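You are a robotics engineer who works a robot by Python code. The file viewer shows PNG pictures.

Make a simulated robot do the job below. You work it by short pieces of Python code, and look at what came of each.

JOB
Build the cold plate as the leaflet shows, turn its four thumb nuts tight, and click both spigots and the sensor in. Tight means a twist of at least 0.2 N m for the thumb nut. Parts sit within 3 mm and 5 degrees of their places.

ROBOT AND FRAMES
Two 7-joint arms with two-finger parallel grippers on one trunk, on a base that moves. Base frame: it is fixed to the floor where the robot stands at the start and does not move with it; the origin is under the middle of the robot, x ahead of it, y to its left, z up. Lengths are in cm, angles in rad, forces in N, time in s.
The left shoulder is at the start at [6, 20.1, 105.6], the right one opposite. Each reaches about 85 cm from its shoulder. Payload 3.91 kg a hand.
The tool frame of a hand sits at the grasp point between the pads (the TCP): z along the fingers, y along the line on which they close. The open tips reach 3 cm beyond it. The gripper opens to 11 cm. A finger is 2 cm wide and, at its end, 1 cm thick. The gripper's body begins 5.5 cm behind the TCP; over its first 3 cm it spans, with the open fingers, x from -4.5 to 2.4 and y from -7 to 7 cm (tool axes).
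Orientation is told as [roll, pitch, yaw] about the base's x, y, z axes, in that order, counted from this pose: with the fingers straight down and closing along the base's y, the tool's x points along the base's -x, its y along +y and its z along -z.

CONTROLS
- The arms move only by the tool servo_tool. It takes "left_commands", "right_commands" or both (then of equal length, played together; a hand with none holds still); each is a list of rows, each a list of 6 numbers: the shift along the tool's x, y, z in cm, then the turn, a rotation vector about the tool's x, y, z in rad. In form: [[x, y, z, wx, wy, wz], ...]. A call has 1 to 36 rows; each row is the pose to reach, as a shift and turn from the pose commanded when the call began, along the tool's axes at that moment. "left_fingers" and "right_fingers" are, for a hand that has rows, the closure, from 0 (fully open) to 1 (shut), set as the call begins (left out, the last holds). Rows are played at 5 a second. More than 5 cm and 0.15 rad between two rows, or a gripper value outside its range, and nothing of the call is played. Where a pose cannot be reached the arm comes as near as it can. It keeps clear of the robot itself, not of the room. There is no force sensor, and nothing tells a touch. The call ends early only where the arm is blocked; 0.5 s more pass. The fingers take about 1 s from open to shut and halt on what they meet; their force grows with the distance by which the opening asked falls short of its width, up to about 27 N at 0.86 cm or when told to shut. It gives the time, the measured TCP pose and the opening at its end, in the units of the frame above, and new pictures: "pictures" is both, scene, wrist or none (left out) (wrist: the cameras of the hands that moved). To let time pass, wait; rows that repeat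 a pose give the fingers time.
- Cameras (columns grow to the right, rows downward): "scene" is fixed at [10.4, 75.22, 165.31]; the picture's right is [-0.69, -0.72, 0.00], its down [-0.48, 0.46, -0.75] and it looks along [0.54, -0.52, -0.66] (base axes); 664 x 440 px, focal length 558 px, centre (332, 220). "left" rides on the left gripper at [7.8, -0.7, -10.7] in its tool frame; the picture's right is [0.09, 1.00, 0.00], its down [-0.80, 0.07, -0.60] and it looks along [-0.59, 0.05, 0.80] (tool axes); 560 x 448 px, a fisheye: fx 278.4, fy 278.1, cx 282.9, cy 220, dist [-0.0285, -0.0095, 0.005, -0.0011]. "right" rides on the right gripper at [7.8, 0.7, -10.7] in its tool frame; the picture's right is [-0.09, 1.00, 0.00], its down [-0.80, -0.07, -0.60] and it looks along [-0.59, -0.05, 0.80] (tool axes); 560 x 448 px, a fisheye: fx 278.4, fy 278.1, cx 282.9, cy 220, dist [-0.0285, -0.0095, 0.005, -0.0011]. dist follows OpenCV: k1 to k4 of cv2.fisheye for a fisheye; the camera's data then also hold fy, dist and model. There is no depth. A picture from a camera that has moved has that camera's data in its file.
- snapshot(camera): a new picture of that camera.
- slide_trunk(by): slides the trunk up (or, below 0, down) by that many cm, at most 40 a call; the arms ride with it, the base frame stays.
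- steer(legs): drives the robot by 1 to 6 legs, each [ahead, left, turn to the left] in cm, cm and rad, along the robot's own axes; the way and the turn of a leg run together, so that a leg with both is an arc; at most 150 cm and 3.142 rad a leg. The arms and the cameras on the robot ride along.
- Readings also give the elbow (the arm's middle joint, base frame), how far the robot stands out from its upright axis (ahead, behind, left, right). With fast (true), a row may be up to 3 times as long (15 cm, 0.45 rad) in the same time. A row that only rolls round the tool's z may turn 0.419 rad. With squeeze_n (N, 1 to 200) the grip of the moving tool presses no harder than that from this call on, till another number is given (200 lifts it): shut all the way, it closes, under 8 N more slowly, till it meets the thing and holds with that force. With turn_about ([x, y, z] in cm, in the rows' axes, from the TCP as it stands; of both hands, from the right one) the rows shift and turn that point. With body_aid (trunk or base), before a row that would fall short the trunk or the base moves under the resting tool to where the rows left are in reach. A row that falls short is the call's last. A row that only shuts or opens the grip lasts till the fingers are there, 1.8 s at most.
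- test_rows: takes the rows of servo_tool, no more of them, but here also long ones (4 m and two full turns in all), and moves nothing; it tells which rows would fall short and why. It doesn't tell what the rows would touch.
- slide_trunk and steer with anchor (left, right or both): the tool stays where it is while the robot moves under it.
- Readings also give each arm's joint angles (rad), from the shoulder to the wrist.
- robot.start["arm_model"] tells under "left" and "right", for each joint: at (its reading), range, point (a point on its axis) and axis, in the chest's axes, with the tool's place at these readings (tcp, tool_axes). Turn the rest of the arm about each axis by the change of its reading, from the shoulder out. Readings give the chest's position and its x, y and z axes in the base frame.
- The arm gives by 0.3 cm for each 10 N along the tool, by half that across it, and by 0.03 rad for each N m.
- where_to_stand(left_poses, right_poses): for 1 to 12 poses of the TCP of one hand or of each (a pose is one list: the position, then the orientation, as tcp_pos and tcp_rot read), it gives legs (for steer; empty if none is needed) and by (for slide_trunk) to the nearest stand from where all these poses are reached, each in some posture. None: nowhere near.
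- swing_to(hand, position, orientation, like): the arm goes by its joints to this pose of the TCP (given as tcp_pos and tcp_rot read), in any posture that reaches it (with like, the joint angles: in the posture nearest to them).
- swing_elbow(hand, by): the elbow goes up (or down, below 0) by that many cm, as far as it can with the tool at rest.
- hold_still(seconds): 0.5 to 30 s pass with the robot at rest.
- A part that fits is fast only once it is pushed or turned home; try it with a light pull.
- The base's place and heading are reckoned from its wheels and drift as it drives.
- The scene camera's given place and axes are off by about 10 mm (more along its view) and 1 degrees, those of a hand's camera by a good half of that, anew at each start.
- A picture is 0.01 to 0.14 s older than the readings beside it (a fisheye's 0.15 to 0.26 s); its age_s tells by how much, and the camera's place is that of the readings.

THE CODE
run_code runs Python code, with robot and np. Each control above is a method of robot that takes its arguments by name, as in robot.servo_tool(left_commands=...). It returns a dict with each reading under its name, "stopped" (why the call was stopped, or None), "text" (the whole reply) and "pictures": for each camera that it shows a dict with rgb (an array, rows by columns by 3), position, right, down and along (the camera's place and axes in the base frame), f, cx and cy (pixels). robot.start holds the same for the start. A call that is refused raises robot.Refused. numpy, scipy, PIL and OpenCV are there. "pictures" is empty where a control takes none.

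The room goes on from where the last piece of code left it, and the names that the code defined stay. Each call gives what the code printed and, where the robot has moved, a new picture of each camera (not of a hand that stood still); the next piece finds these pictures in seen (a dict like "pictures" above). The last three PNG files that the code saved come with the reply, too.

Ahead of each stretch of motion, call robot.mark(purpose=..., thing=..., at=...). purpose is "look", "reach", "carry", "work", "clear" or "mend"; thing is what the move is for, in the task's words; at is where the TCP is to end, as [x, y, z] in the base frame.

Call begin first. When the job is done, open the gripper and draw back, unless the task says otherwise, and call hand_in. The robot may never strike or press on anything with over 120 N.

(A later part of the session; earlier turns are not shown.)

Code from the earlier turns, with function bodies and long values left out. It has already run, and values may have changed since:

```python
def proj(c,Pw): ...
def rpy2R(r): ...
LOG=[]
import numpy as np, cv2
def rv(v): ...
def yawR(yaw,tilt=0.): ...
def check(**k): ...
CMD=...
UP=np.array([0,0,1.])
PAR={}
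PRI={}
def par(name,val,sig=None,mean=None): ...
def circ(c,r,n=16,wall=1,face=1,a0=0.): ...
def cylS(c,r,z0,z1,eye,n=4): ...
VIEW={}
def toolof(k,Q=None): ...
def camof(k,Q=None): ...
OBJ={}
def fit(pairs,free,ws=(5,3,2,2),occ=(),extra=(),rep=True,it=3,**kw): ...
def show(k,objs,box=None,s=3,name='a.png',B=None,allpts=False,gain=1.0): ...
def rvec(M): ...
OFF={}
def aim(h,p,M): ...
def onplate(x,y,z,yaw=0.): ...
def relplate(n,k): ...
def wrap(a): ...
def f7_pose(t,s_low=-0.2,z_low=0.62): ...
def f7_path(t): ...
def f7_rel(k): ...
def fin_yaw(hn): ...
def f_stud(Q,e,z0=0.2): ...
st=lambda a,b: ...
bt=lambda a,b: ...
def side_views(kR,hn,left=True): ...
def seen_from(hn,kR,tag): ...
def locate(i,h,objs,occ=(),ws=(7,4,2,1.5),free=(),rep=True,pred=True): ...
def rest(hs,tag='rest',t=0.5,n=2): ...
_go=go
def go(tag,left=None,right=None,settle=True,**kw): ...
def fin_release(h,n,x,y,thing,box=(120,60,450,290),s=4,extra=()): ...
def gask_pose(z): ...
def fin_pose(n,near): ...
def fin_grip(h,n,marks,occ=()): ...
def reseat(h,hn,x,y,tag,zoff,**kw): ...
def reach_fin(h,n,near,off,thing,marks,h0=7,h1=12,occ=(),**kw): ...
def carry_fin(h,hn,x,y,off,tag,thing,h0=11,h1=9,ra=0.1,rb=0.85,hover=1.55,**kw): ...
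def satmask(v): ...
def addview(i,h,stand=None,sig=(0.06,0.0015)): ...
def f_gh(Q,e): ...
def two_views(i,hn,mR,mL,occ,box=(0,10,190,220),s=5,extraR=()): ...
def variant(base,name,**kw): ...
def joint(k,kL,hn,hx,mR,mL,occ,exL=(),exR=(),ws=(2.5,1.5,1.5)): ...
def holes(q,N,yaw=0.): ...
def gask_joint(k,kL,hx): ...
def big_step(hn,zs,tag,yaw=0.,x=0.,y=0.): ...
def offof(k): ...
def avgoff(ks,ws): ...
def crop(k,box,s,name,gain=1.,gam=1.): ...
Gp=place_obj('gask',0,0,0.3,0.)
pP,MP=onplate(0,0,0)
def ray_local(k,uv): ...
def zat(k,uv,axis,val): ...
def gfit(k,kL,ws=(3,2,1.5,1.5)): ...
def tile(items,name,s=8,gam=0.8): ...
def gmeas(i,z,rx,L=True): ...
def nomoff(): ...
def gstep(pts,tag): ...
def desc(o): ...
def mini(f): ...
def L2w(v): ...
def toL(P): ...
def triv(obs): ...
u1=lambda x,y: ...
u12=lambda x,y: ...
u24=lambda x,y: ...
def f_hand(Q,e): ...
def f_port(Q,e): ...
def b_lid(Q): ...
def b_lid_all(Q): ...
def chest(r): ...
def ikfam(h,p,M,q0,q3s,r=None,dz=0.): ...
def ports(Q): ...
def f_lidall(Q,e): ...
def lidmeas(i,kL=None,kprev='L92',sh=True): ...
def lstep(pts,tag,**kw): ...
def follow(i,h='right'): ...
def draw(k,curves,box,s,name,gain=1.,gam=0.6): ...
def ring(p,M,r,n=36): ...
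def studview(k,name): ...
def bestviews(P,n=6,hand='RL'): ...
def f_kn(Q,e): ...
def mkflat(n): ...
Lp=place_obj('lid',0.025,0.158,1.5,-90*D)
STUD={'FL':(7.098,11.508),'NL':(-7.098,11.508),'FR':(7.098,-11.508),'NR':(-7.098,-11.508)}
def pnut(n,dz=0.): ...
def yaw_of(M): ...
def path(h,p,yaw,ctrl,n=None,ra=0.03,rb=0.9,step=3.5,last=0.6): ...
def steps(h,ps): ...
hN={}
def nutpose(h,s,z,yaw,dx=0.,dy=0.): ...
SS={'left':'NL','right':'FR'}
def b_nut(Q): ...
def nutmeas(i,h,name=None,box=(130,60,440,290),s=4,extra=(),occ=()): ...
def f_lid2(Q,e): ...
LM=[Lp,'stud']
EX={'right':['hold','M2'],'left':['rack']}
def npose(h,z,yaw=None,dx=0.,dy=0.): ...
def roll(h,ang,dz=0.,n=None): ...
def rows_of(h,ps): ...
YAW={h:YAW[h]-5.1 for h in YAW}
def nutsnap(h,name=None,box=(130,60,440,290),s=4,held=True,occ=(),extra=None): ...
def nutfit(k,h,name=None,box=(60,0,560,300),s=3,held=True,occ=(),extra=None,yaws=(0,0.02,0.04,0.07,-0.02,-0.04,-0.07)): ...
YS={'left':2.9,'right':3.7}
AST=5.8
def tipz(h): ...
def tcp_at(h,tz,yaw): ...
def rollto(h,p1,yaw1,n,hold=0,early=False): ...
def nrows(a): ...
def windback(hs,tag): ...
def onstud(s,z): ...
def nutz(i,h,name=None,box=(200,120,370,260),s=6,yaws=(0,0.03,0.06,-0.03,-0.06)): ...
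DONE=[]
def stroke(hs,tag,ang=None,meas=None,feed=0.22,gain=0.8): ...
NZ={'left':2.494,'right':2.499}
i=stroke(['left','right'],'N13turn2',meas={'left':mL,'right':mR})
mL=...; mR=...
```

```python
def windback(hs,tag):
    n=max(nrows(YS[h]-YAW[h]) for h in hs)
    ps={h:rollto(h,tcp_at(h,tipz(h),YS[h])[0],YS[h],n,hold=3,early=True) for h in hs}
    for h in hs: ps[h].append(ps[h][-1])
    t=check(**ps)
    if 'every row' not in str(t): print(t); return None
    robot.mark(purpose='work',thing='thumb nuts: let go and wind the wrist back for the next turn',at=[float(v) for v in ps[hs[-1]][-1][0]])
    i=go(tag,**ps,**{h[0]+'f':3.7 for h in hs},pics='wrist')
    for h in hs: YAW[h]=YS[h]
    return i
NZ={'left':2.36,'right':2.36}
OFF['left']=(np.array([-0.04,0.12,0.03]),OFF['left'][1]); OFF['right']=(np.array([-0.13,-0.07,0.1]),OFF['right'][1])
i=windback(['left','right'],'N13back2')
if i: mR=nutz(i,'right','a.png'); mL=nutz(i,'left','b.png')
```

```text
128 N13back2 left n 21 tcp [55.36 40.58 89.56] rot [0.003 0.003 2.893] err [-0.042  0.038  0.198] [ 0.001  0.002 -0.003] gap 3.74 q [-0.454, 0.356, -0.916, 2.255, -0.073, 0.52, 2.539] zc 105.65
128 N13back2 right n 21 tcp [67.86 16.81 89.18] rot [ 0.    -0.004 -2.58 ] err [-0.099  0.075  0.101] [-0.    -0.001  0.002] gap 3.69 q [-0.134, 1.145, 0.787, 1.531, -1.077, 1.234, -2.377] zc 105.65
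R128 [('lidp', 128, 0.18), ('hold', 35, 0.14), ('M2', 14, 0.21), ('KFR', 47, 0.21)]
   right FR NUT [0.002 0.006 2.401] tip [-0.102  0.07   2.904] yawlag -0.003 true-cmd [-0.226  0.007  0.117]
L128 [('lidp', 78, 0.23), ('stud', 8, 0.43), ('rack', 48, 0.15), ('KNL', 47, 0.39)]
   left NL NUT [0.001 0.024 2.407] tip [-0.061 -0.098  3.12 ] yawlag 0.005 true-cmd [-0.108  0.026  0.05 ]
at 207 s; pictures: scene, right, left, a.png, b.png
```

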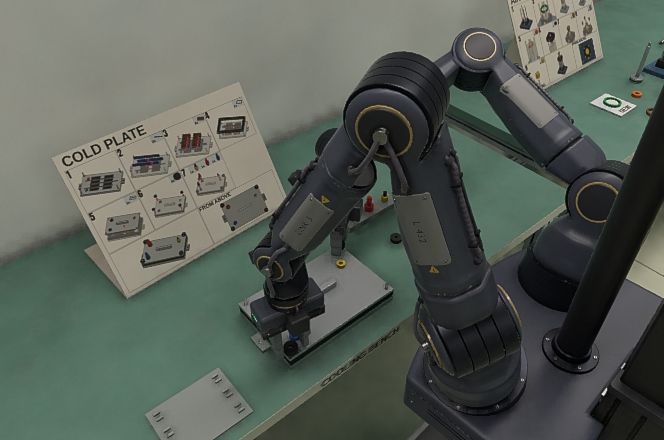

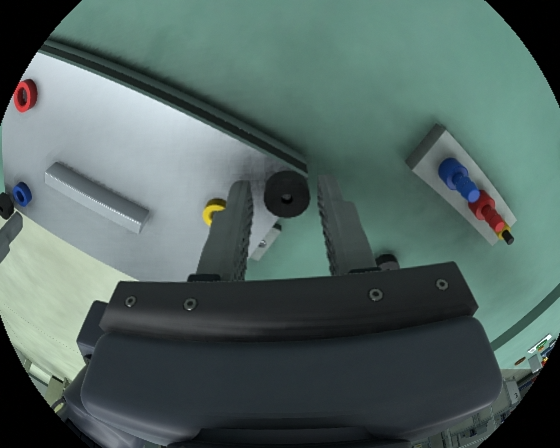

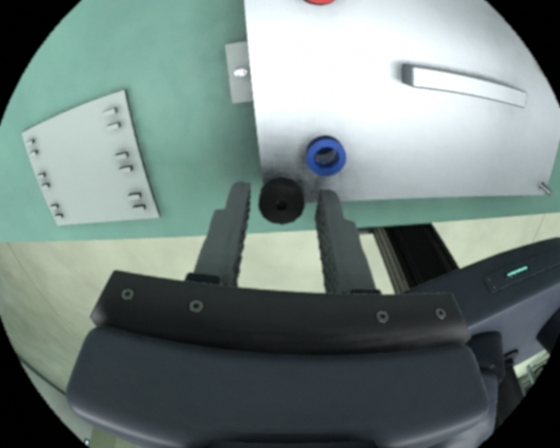

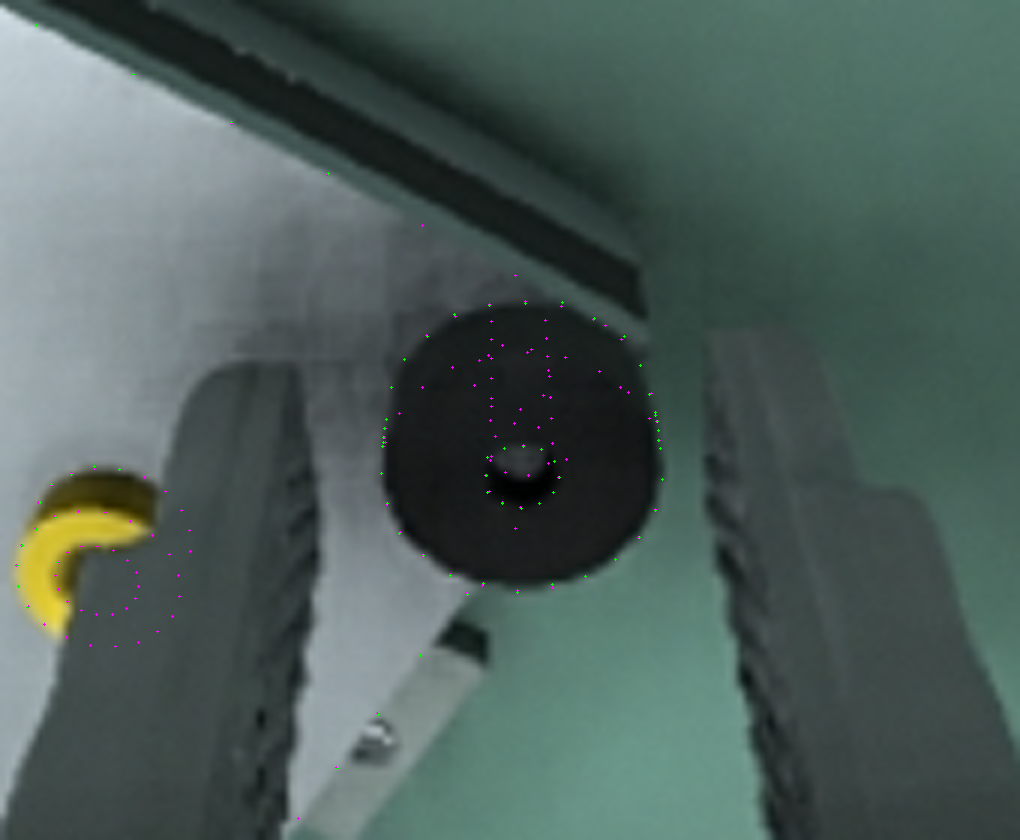

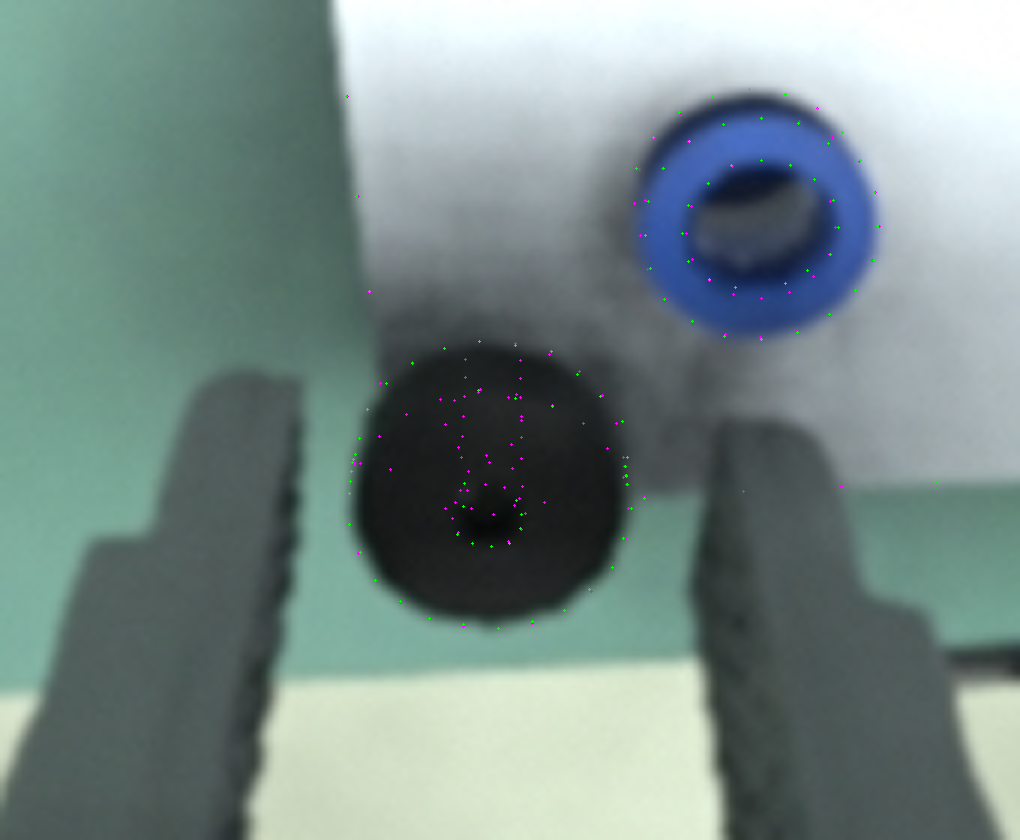

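```python
def twist(i,h):
    r=LOG[i]['r']; M=rpy2R(r[h+'_tcp_rot']); return rvec(M@LOG[i]['cmd'][h][1].T)[2]
OH={'left':[np.array([-0.05,0.06,0.05])],'right':[np.array([-0.19,-0.05,0.13])]}
def cycle(hs,tag,M,ang=None,names=(None,None)):
    i=stroke(hs,tag+'t',ang=ang,meas=M,feed=0.15,gain=0.6)
    if i is None: return None
    tw={h:round(float(twist(i,h)),4) for h in hs}; print('  twist',tw,'gaps',[LOG[i]['r'][h+'_finger_gap'] for h in hs])
    return i,tw
def back(hs,tag,names={}):
    for h in hs: OFF[h]=(np.mean(OH[h][-3:],0),OFF[h][1])
    i=windback(hs,tag+'b'); M={}
    for h in hs:
        M[h]=nutz(i,h,names.get(h),yaws=(0,-0.02)); OH[h].append(offof(M[h][0])[0]); NZ[h]=M[h][1]
    return M
NZ={'left':2.407,'right':2.401}; M={'left':mL,'right':mR}; hs=['left','right']
for c in (3,4,5):
    i,tw=cycle(hs,f'N13c{c}',M)
    for h in hs: NZ[h]-=0.092
    if max(tw.values())>0.009: print('twist seen'); break
    M=back(hs,f'N13c{c}',{'right':'a.png','left':'b.png'})
    if min(NZ.values())<2.17: break
```

```text
129 N13c3t left n 21 tcp [55.38 40.73 89.34] rot [ 0.007  0.    -2.908] err [-0.063  0.132  0.14 ] [-0.003  0.002 -0.004] gap 2.47 q [0.562, 0.246, 0.237, 2.25, -0.67, 0.642, -2.704] zc 105.61
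129 N13c3t right n 21 tcp [67.86 16.79 89.03] rot [-0.005 -0.008 -2.102] err [-0.156  0.101  0.087] [-0.003  0.004 -0.004] gap 2.42 q [-0.871, 1.007, -0.375, 1.522, 0.047, 0.867, 2.704] zc 105.61
  twist {'left': -0.0041, 'right': -0.0036} gaps [2.47, 2.42]
130 N13c3b left n 21 tcp [55.46 40.66 89.39] rot [0.004 0.001 2.903] err [0.048 0.058 0.048] [0.    0.004 0.007] gap 3.67 q [-0.396, 0.339, -0.848, 2.253, -0.129, 0.52, 2.597] zc 105.62
130 N13c3b right n 21 tcp [67.93 16.85 88.94] rot [ 0.    -0.006 -2.581] err [-0.089  0.135 -0.058] [-0.001  0.001  0.001] gap 3.7 q [-0.127, 1.154, 0.798, 1.525, -1.091, 1.243, -2.375] zc 105.62
L130 [('lidp', 82, 0.24), ('stud', 8, 0.44), ('rack', 48, 0.16), ('KNL', 46, 0.31)]
   left NL NUT [-0.008  0.015  2.304] tip [-0.008 -0.078  3.062] yawlag -0.01 true-cmd [-0.064 -0.018  0.012]
R130 [('lidp', 125, 0.19), ('hold', 36, 0.08), ('M2', 13, 0.38), ('KFR', 46, 0.22)]
   right FR NUT [-0.003 -0.002  2.305] tip [0.025 0.021 2.807] yawlag -0.002 true-cmd [-0.163 -0.031  0.101]
131 N13c4t left n 21 tcp [55.34 40.8  89.23] rot [ 0.006 -0.001 -2.906] err [-0.08   0.151  0.015] [-0.002  0.003 -0.002] gap 2.45 q [0.588, 0.248, 0.264, 2.251, -0.679, 0.644, -2.698] zc 105.59
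131 N13c4t right n 21 tcp [68.06 16.66 88.93] rot [-0.006  0.    -2.1  ] err [ 0.057 -0.044  0.067] [ 0.005  0.001 -0.002] gap 2.5 q [-0.874, 1.005, -0.38, 1.529, 0.056, 0.853, 2.695] zc 105.59
  twist {'left': -0.0021, 'right': -0.0016} gaps [2.45, 2.5]
132 N13c4b left n 21 tcp [55.48 40.76 89.34] rot [0.008 0.007 2.899] err [ 0.061  0.119 -0.021] [-0.005 -0.001  0.003] gap 3.65 q [-0.36, 0.326, -0.81, 2.248, -0.154, 0.524, 2.615] zc 105.42
132 N13c4b right n 21 tcp [67.78 16.69 89.15] rot [-0.001 -0.005 -2.577] err [-0.225 -0.015  0.233] [0.    0.    0.005] gap 3.71 q [-0.126, 1.15, 0.801, 1.529, -1.091, 1.244, -2.375] zc 105.42
L132 [('lidp', 86, 0.19), ('stud', 8, 0.52), ('rack', 48, 0.17), ('KNL', 42, 0.28)]
   left NL NUT [-0.001  0.026  2.222] tip [0.084 0.046 3.004] yawlag -0.01 true-cmd [ 0.03   0.061 -0.065]
R132 [('lidp', 124, 0.16), ('hold', 35, 0.11), ('M2', 12, 0.11), ('KFR', 44, 0.32)]
   right FR NUT [ 0.001 -0.003  2.22 ] tip [ 0.068 -0.09   2.794] yawlag -0.005 true-cmd [-0.116 -0.135  0.169]
133 N13c5t left n 21 tcp [55.26 40.65 89.45] rot [ 0.009  0.003 -2.892] err [-0.107  0.033  0.181] [-0.004 -0.001  0.012] gap 2.36 q [0.586, 0.241, 0.26, 2.255, -0.677, 0.641, -2.688] zc 105.55
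133 N13c5t right n 21 tcp [67.84 16.7  88.85] rot [ 0.    -0.002 -2.105] err [-0.129 -0.062  0.112] [ 0.    -0.003 -0.007] gap 2.34 q [-0.866, 1.005, -0.363, 1.532, 0.031, 0.848, 2.717] zc 105.55
  twist {'left': 0.0119, 'right': -0.0066} gaps [2.36, 2.34]
twist seen
at 231 s; pictures: scene, right, left, b.png, a.png
```

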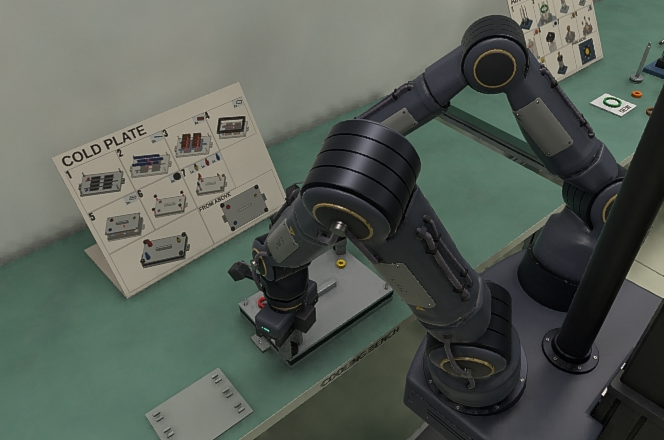

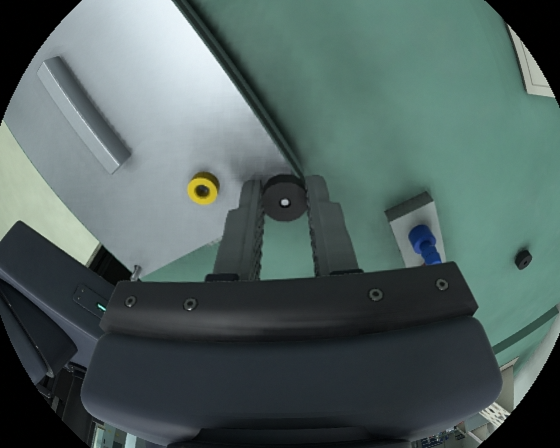

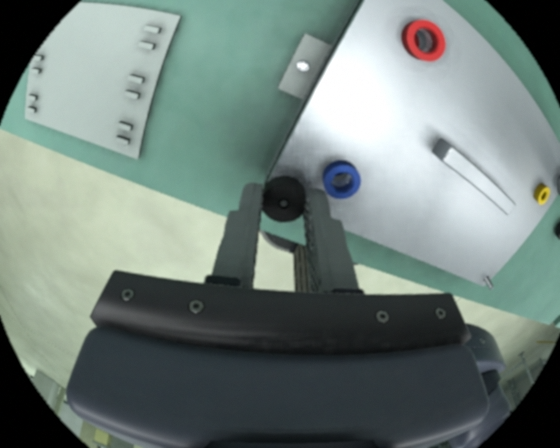

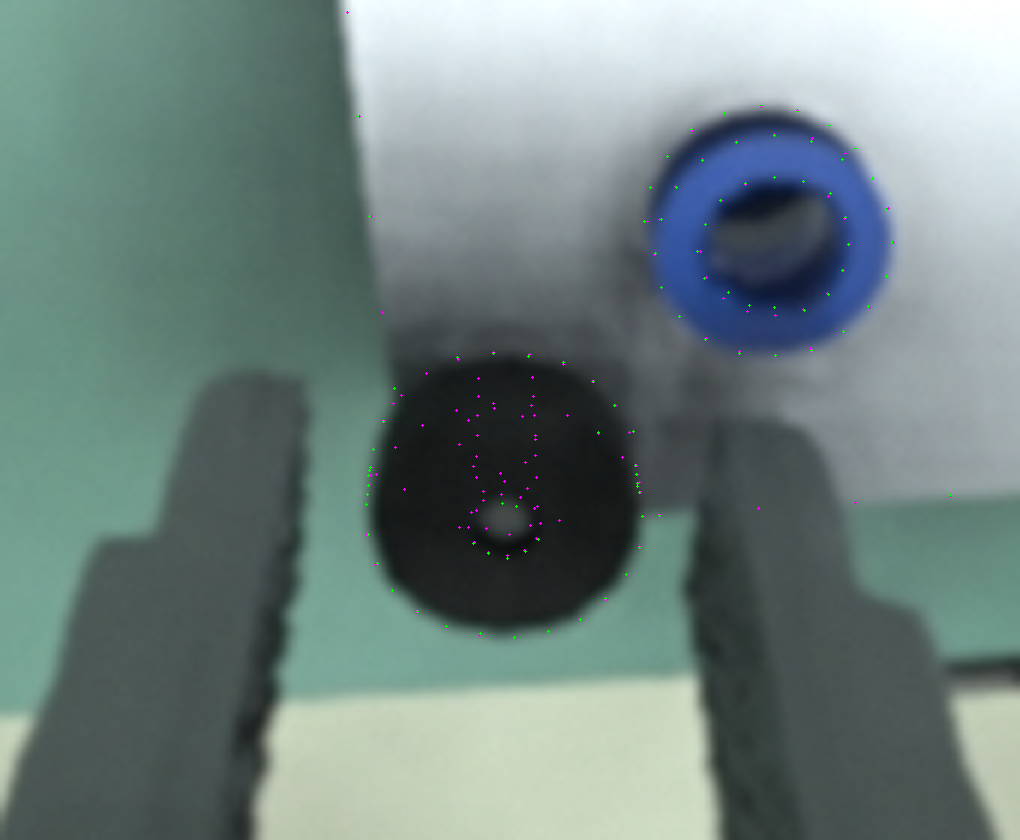

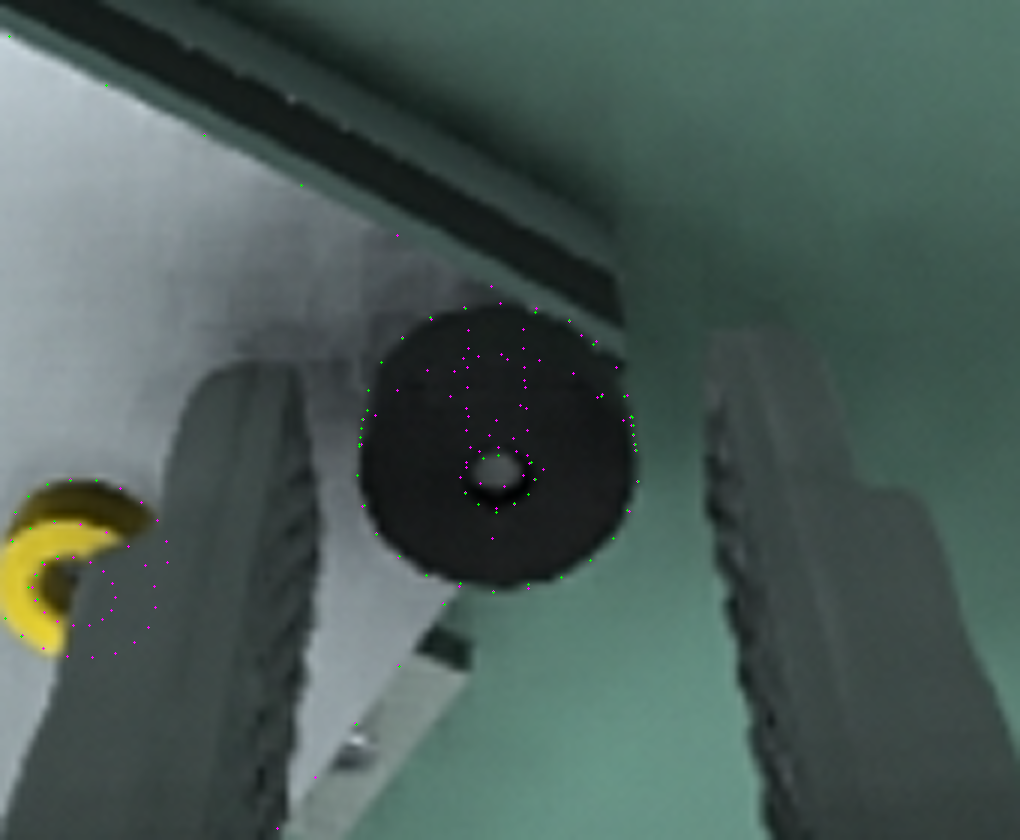

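```python
M=back(hs,'N13c5',{'right':'a.png','left':'b.png'})
print(PAR[Lp],PAR['lidD'])
```

```text
134 N13c5b left n 21 tcp [55.51 40.64 89.54] rot [0.003 0.003 2.895] err [0.12  0.012 0.147] [ 0.001  0.002 -0.001] gap 3.68 q [-0.356, 0.323, -0.799, 2.251, -0.175, 0.525, 2.637] zc 105.69
134 N13c5b right n 21 tcp [67.8  16.82 89.01] rot [ 0.    -0.008 -2.579] err [-0.185  0.083  0.197] [-0.002  0.002  0.003] gap 3.75 q [-0.131, 1.159, 0.796, 1.525, -1.093, 1.241, -2.37] zc 105.69
L134 [('lidp', 87, 0.21), ('stud', 8, 0.34), ('rack', 48, 0.13), ('KNL', 37, 0.25)]
   left NL NUT [-0.006  0.025  2.167] tip [ 0.029 -0.061  3.136] yawlag 0.004 true-cmd [-0.003 -0.029  0.035]
R134 [('lidp', 121, 0.19), ('hold', 36, 0.13), ('M2', 9, 0.51), ('KFR', 44, 0.22)]
   right FR NUT [0.002 0.009 2.164] tip [0.009 0.053 2.551] yawlag -0.002 true-cmd [-0.143 -0.02   0.03 ]
[ 0.005  0.097  1.47   0.    -0.    -0.   ] [24.987 16.186  0.548 11.5    7.1    0.382]
at 235 s; pictures: scene, right, left, b.png, a.png
```

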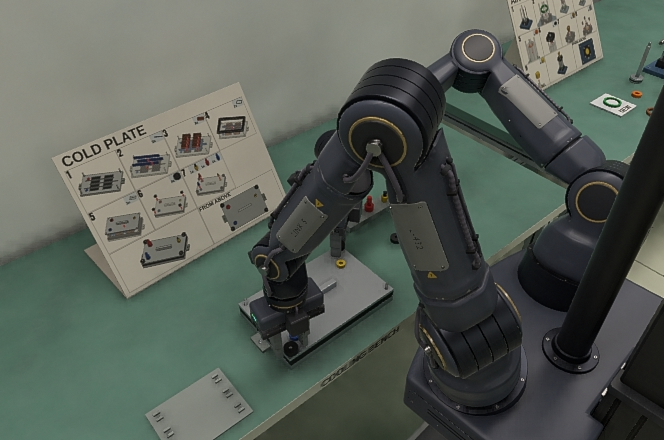

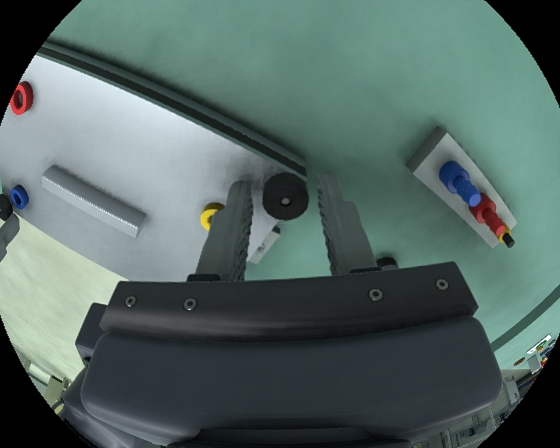

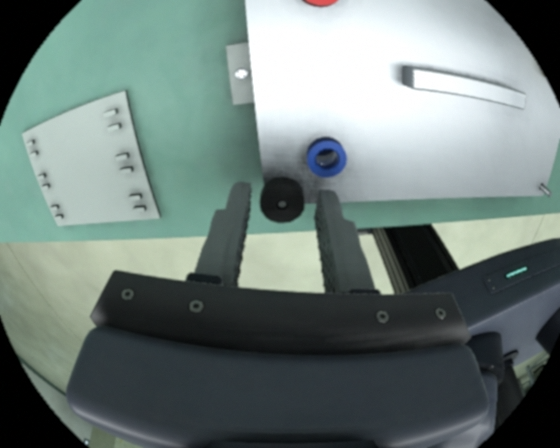

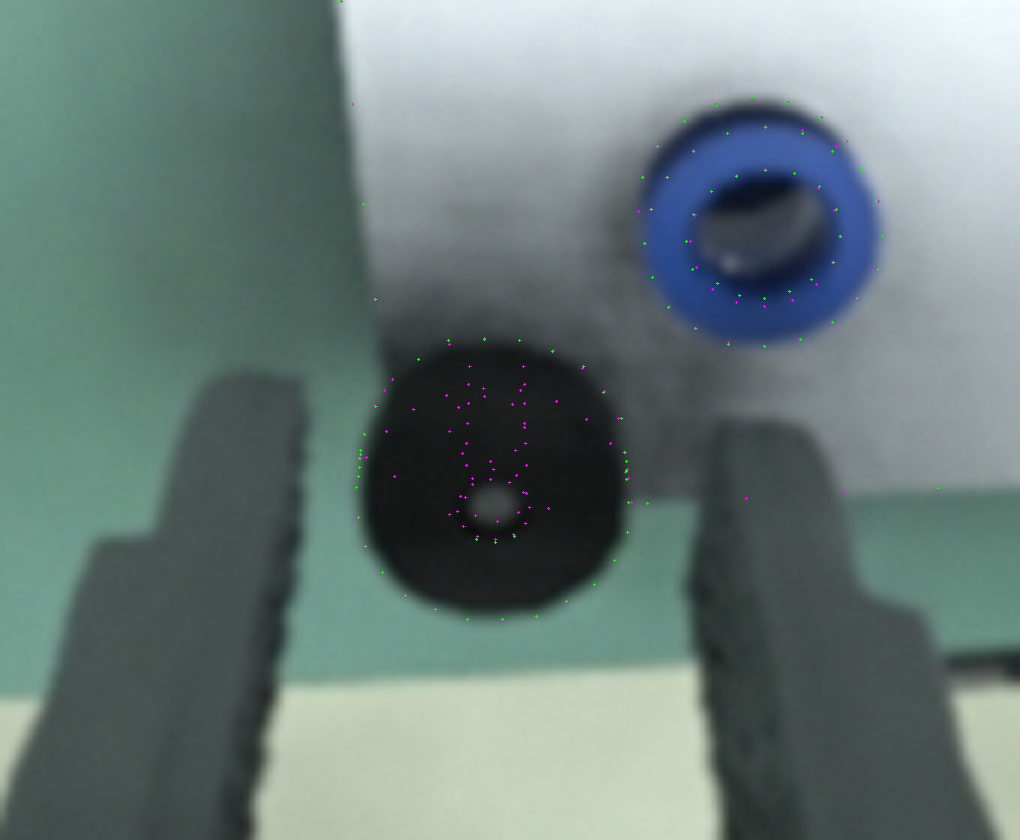

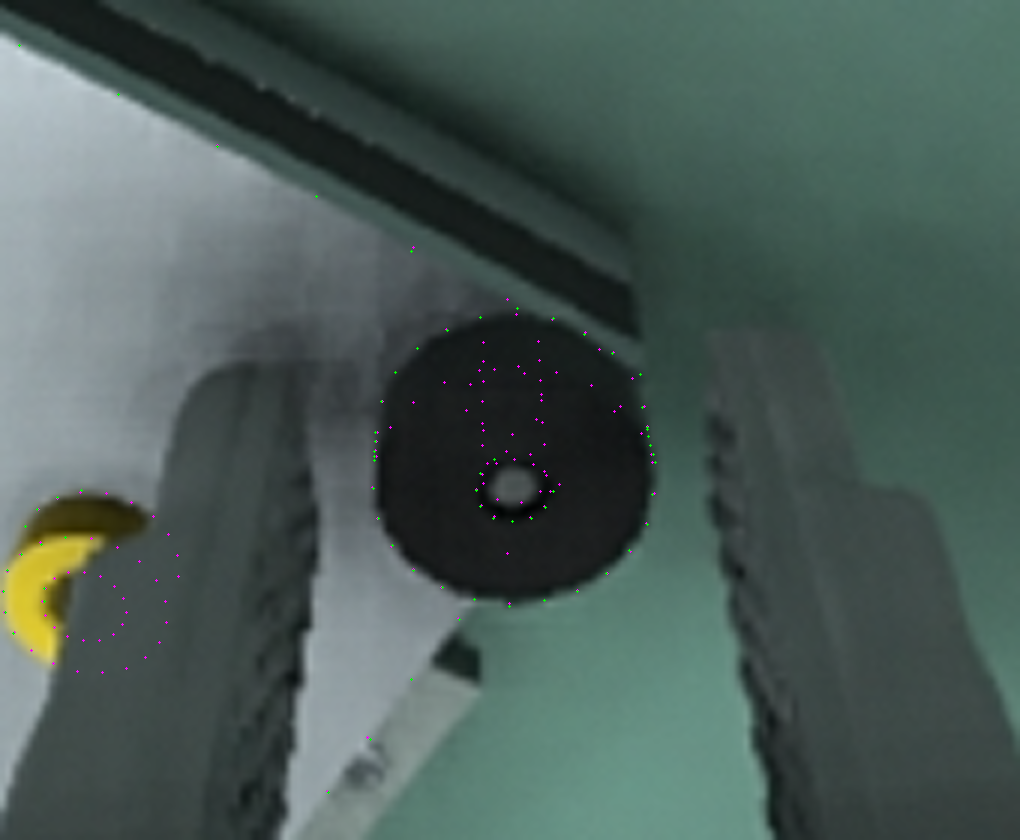

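```python
def f_kn2(Q,e):
    r,h,ri,zb,rh=Q['knD']
    return np.vstack([circ([0,0,h],r,48),circ([0,0,zb],r,48,1,-1),cylS(np.zeros(2),r,zb+0.15,h-0.15,e,4)])
for h,s in (('right','FR'),('left','NL')):
    for j in (126,128,130,132,134):
        k=h[0].upper()+str(j); n=onstud(s,2.3); par(n,[0,0,2.3],[0.004,0.004,0.4]); OBJ[n]['fn']=f_kn2; OBJ[n]['sil']=True
        Bn,sn=fit([(k,n)],[n],ws=(4,3,2,1.5),rep=False)
        # stud tip disc
        img=VIEW[k]['img']; c=camof(k); uv=np.ravel(proj(c,np.array([onplate(*STUD[s],3.4)[0]])))[:2]; u,v=int(round(uv[0])),int(round(uv[1]))
        pt=np.asarray(img[v-8:v+9,u-8:u+9],float).mean(2); w=np.clip(pt-(pt.max()+np.median(pt))/2,0,None); yy,xx=np.mgrid[v-8:v+9,u-8:u+9]
        cu=(w*xx).sum()/w.sum(); cv=(w*yy).sum()/w.sum()
        b,a=ray_local(k,(cu,cv)); d=a-b; t=((np.array(STUD[s])-b[:2])@d[:2])/(d[:2]@d[:2])
        print(k,PAR[n],len(Bn[0]['I']),'disc z',round((b+t*d)[2],3))
tile([('R132',(283,197),30),('R134',(285,199),30),('R133',(285,199),30) if 'R133' in VIEW else ('R130',(285,199),30),('R128',(286,197),30)],'a.png',gam=0.5)
```

```text
R126 [ 0.001 -0.001  2.486] 56 disc z 3.531
R128 [-0.001  0.001  2.389] 55 disc z 3.489
R130 [-0.001  0.001  2.305] 55 disc z 3.463
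R132 [ 0.    -0.001  2.215] 54 disc z 3.452
R134 [-0.001  0.003  2.149] 56 disc z 3.471
L126 [0.001 0.012 2.482] 54 disc z 3.549
L128 [0.001 0.009 2.398] 56 disc z 3.381
L130 [-0.     0.007  2.306] 56 disc z 3.467
L132 [0.    0.01  2.214] 55 disc z 3.475
L134 [0.    0.01  2.168] 55 disc z 3.461
at 235 s; pictures: a.png
```

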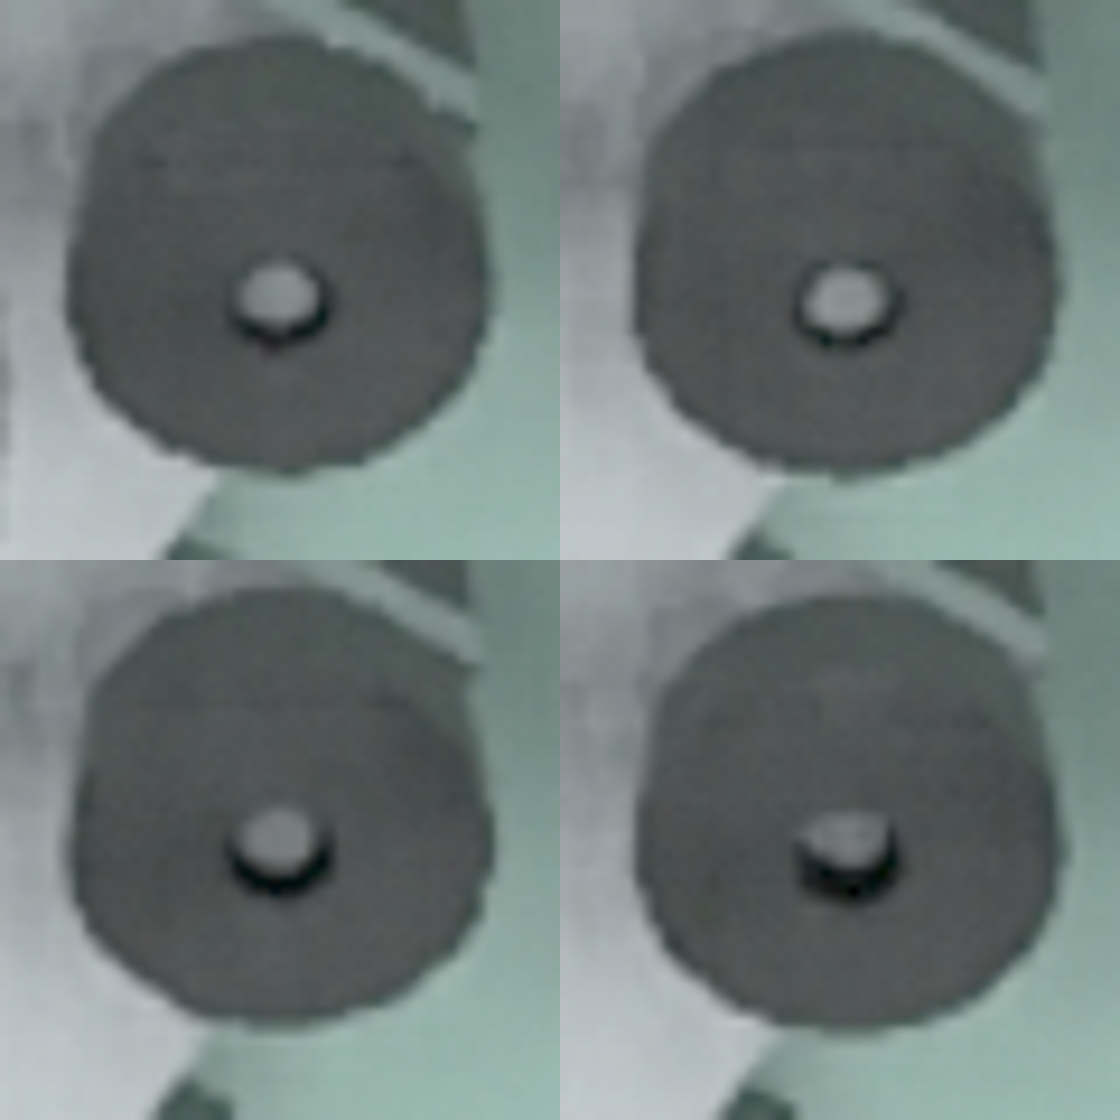

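```python
robot.mark(purpose='work',thing='nip the thumb nuts tight and feel the twist',at=[float(v) for v in CMD['right'][0]])
def nip(hs,tag,a,close=False):
    ps={h:([CMD[h]]*4 if close else [])+[(CMD[h][0],CMD[h][1]@rv([0,0,a]))] for h in hs}
    kw={h[0]+'f':0 for h in hs} if close else {}
    i=_go(tag,**ps,**kw,pics='wrist',verbose=False)
    for h in hs: YAW[h]-=a
    print(tag,{h:(round(float(twist(i,h)),4),LOG[i]['r'][h+'_finger_gap']) for h in hs}); return i
print('before',{h:round(float(twist(134,h)),4) for h in hs})
I=[nip(hs,'nip1',0.13,True),nip(hs,'nip2',0.13),nip(hs,'nip3',0.13)]
for i in I:
    addview(i,'right'); addview(i,'left')
tile([(f'R{I[0]}',(285,199),30),(f'R{I[1]}',(285,199),30),(f'R{I[2]}',(285,199),30),(f'L{I[2]}',(283,199),30)],'a.png',gam=0.5)
```

```text
before {'left': -0.0011, 'right': 0.0026}
nip1 {'left': (0.0009, 2.34), 'right': (0.0076, 2.46)}
nip2 {'left': (0.0149, 2.34), 'right': (-0.0014, 2.4)}
nip3 {'left': (0.0109, 2.43), 'right': (0.0126, 2.32)}
at 238 s; pictures: scene, right, left, a.png
```

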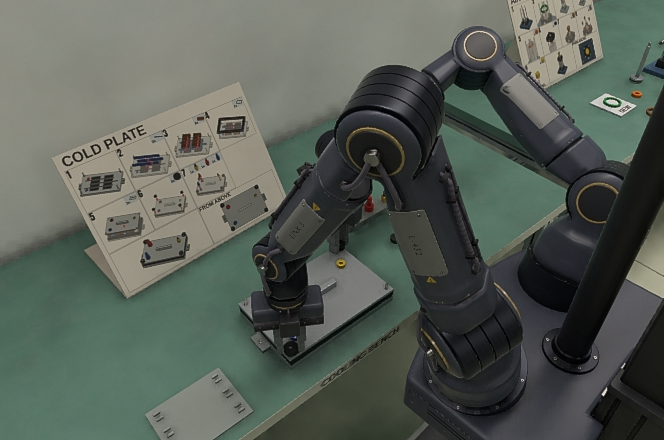

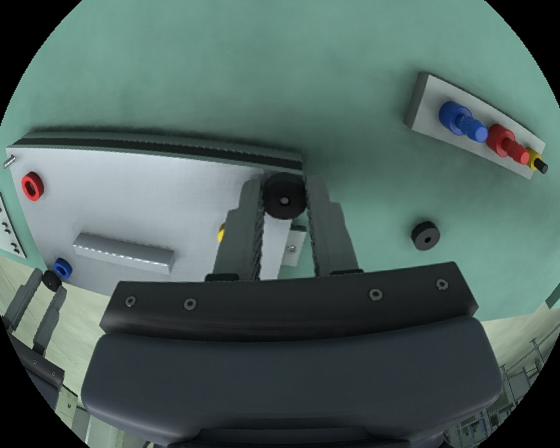

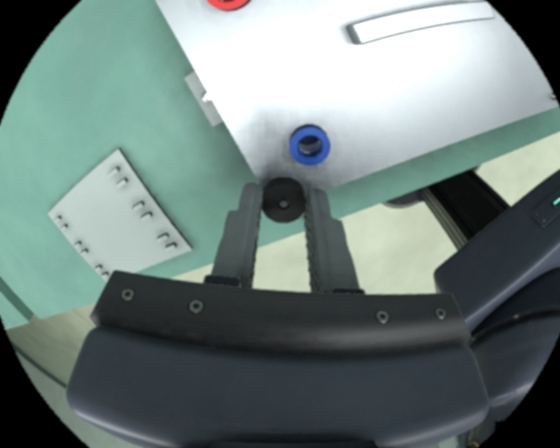

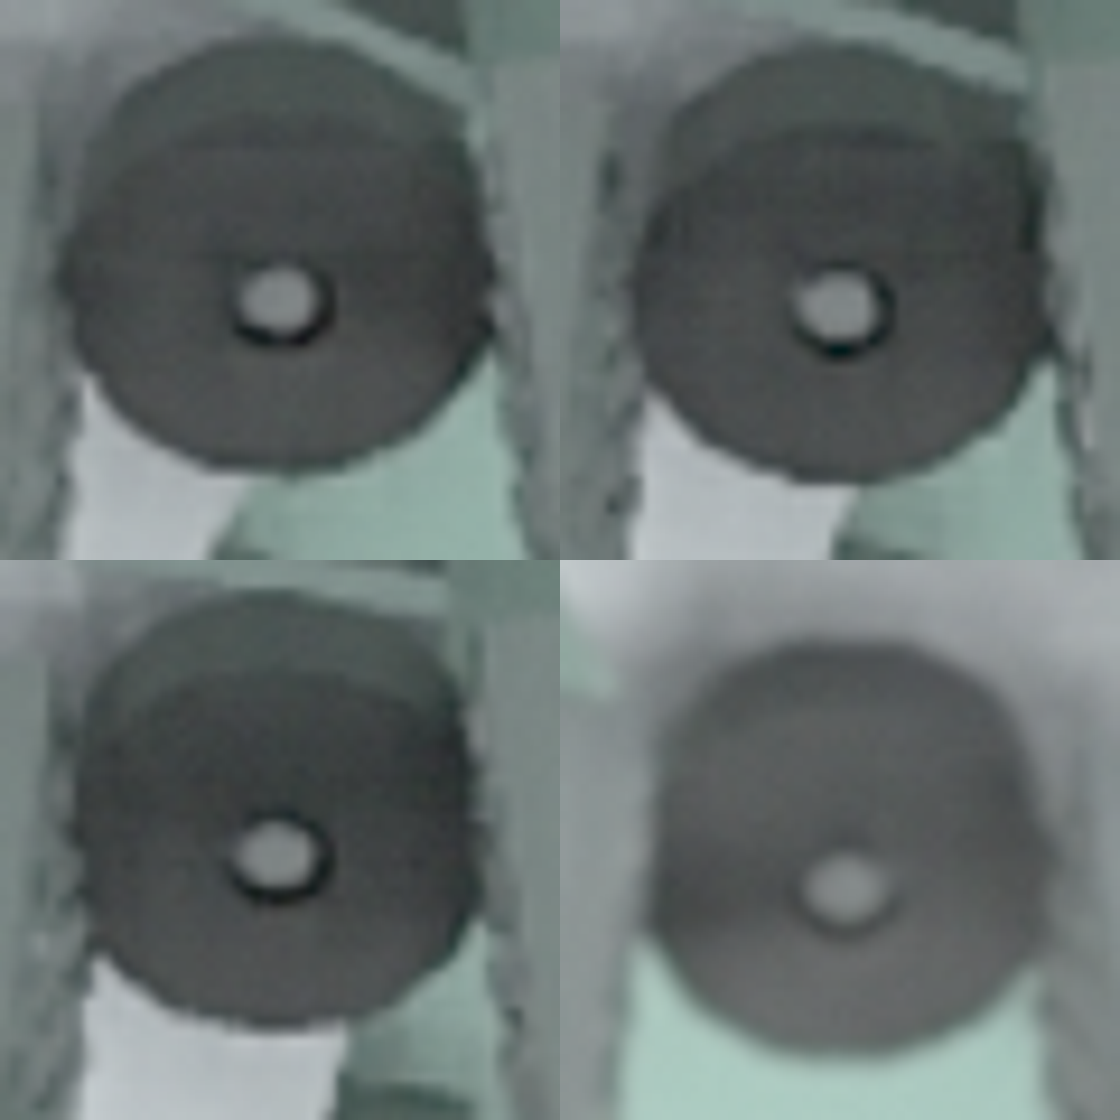

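```python
def handpts(p,M):
    L=[((0,0,0),2.5),((0,0,-5),3),((-1,5,-7.5),3.5),((-1,-5,-7.5),3.5),((-1,0,-8),4.5),((0,0,-14),5),((0,0,-21),6),((8.2,0,-11),2.8),((5,0,-13),2.5)]
    return [(p+M@np.array(c,float),r) for c,r in L]
def clear2(a,b):
    return min(min(np.linalg.norm(c-d)-r-s for c,r in handpts(*x) for d,s in handpts(*y)) for x,y in zip(a,b))
DONE=[]
for s,z in (('FR',2.15),('NL',2.165)): DONE.append(onstud(s,z))
sav={h:CMD[h] for h in CMD}
for h in hs: CMD[h]=(CMD[h][0]+UP*2.6,CMD[h][1])
OFF['right']=(np.array([-0.12,-0.05,0.1]),np.eye(3)); OFF['left']=(np.array([-0.05,0.0,0.0]),np.eye(3))
yR,yL=2.5,1.55
def plan24():
    pr=path('right',pnut('M4',0.4),yR,lambda a,b:[a+UP*3,(a+b)/2*[1,1,0]+[0,0,97],b+UP*10+[-1,2,0],b+UP*5],n=17)
    pl_=path('left',pnut('M2',0.4),yL,lambda a,b:[a+UP*2,(a+b)/2*[1,1,0]+[0,0,95],b+UP*9+[-0.5,2,0],b+UP*5],n=17)
    return pl_,pr
pl_,pr=plan24()
print(len(pr),steps('right',pr),steps('left',pl_),clear2(pl_,pr))
for a,b in zip(pr,pl_): print(a[0].round(1),round(yaw_of(a[1]),2),b[0].round(1),round(yaw_of(b[1]),2))
upR,upL=CMD['right'],CMD['left']
CMD.update(sav)
print(check(left=[upL]+pl_,right=[upR]+pr))
```

```text
18 (np.float64(2.5540355788068596), np.float64(0.07844292838000724)) (np.float64(2.8496600522680193), np.float64(0.0924116519508208)) 7.292026146678634
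[68.6 15.9 92.6] -2.98 [55.7 39.1 92.9] 2.5
[69.6 14.5 93.4] -3.01 [56.1 37.1 93.3] 2.46
[70.8 12.9 93.9] -3.05 [56.6 34.9 93.6] 2.42
[72.1 11.2 94.4] -3.1 [57.1 32.5 93.8] 2.36
[73.4  9.3 94.7] 3.13 [57.6 29.9 94. ] 2.29
[74.8  7.4 94.9] 3.06 [58.2 27.3 94.1] 2.21
[76.3  5.3 95. ] 2.98 [58.8 24.6 94.1] 2.12
[77.8  3.3 95. ] 2.9 [59.4 21.8 94.1] 2.03
[79.3  1.2 94.9] 2.83 [60. 19. 94.] 1.93
[80.8 -0.8 94.6] 2.75 [60.5 16.2 93.8] 1.84
[82.3 -2.8 94.1] 2.68 [61.1 13.5 93.5] 1.76
[83.6 -4.7 93.4] 2.62 [61.7 10.9 93. ] 1.69
[84.8 -6.4 92.4] 2.57 [62.2  8.5 92.3] 1.63
[85.8 -7.8 91. ] 2.53 [62.6  6.3 91.2] 1.58
[86.5 -8.8 89.4] 2.5 [63.   4.6 89.7] 1.55
[86.8 -9.2 87.6] 2.5 [63.2  3.8 87.9] 1.55
[86.8 -9.3 86.5] 2.5 [63.2  3.6 86.6] 1.55
[86.9 -9.3 85.9] 2.5 [63.2  3.6 86. ] 1.55
every row is in reach
at 238 s; pictures: scene
```

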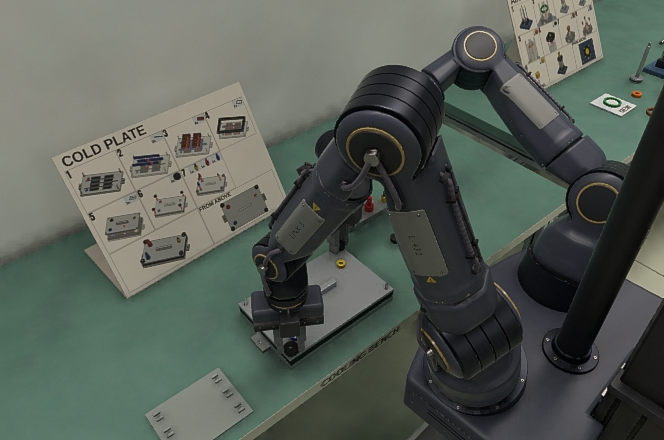

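```python
robot.mark(purpose='clear',thing='thumb nuts, now tight',at=[float(v) for v in upR[0]])
def ups(h,up): p,M=CMD[h]; return [(p,M)]*3+[(p+UP*up*t,M) for t in (0.4,1.0)]
i=go('N13rel',left=ups('left',2.6),right=ups('right',2.6),lf=4.2,rf=4.2,settle=False,pics='wrist')
if min(LOG[i]['r'][h+'_finger_gap'] for h in hs)>3.9:
    pl_,pr=plan24()
    robot.mark(purpose='reach',thing='the other two thumb nuts',at=[float(v) for v in pnut('M4')])
    i=go('N24down',left=pl_,right=pr); YAW={'left':yL,'right':yR}
    kR,B,sd=locate(i,'right',['M4','hold'],ws=(7,5,3,2,1.5)); show(kR,['M4','hold'],(0,0,560,300),2,'a.png',B=B)
    kL,B,sd=locate(i,'left',['M2','hold'],ws=(7,5,3,2,1.5)); show(kL,['M2','hold'],(0,0,560,300),2,'b.png',B=B)
    print(toolof(kR)[0]-pnut('M4'),toolof(kL)[0]-pnut('M2'))
```

```text
138 N13rel left n 5 tcp [55.36 40.58 92.01] rot [0.    0.007 2.506] err [-0.03  -0.048  0.017] [ 0.    -0.002 -0.   ] gap 4.22 q [-0.358, 0.206, -0.74, 2.236, -0.309, 0.644, 2.377] zc 105.43
138 N13rel right n 5 tcp [67.86 16.75 91.54] rot [ 0.005 -0.004 -2.971] err [-0.125  0.013  0.127] [-0.004 -0.001  0.001] gap 4.23 q [-0.164, 1.089, 0.77, 1.515, -1.011, 1.253, -2.019] zc 105.43
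139 N24down left n 19 tcp [63.18  3.44 86.21] rot [ 0.    -0.004  1.549] err [-0.056 -0.14   0.199] [ 0.004 -0.    -0.001] gap 4.22 q [-0.78, 0.941, -0.183, 1.747, -0.209, 0.688, 2.377] zc 105.5
139 N24down right n 19 tcp [86.68 -9.2  85.98] rot [-0.001  0.002  2.499] err [-0.175  0.142  0.069] [-0.    -0.002 -0.001] gap 4.23 q [0.241, 1.14, 0.602, 1.045, -0.962, 1.251, -2.028] zc 105.5
R139 M4:55/0.31
R139 true- cam [-0.09 -0.25 -0.04] [-0.2  0.3 -1.2] | read [ 0.09 -0.19 -0.08] [-0.1  0.2  1.2] | cmd [-0.09 -0.05 -0.01] [-0.5 -2.   0.2]
L139 M2:55/0.25 hold:34/0.21
L139 true- cam [-0.08  0.04  0.01] [0.5 1.2 4.3] | read [ 0.01 -0.05 -0.11] [ 0.2 -2.3  5.6] | cmd [-0.05 -0.19  0.09] [ 4.2 -2.4  4.6]
[0.031 0.005 0.292] [ 0.002 -0.188  0.486]
at 245 s; pictures: scene, right, left, a.png, b.png
```

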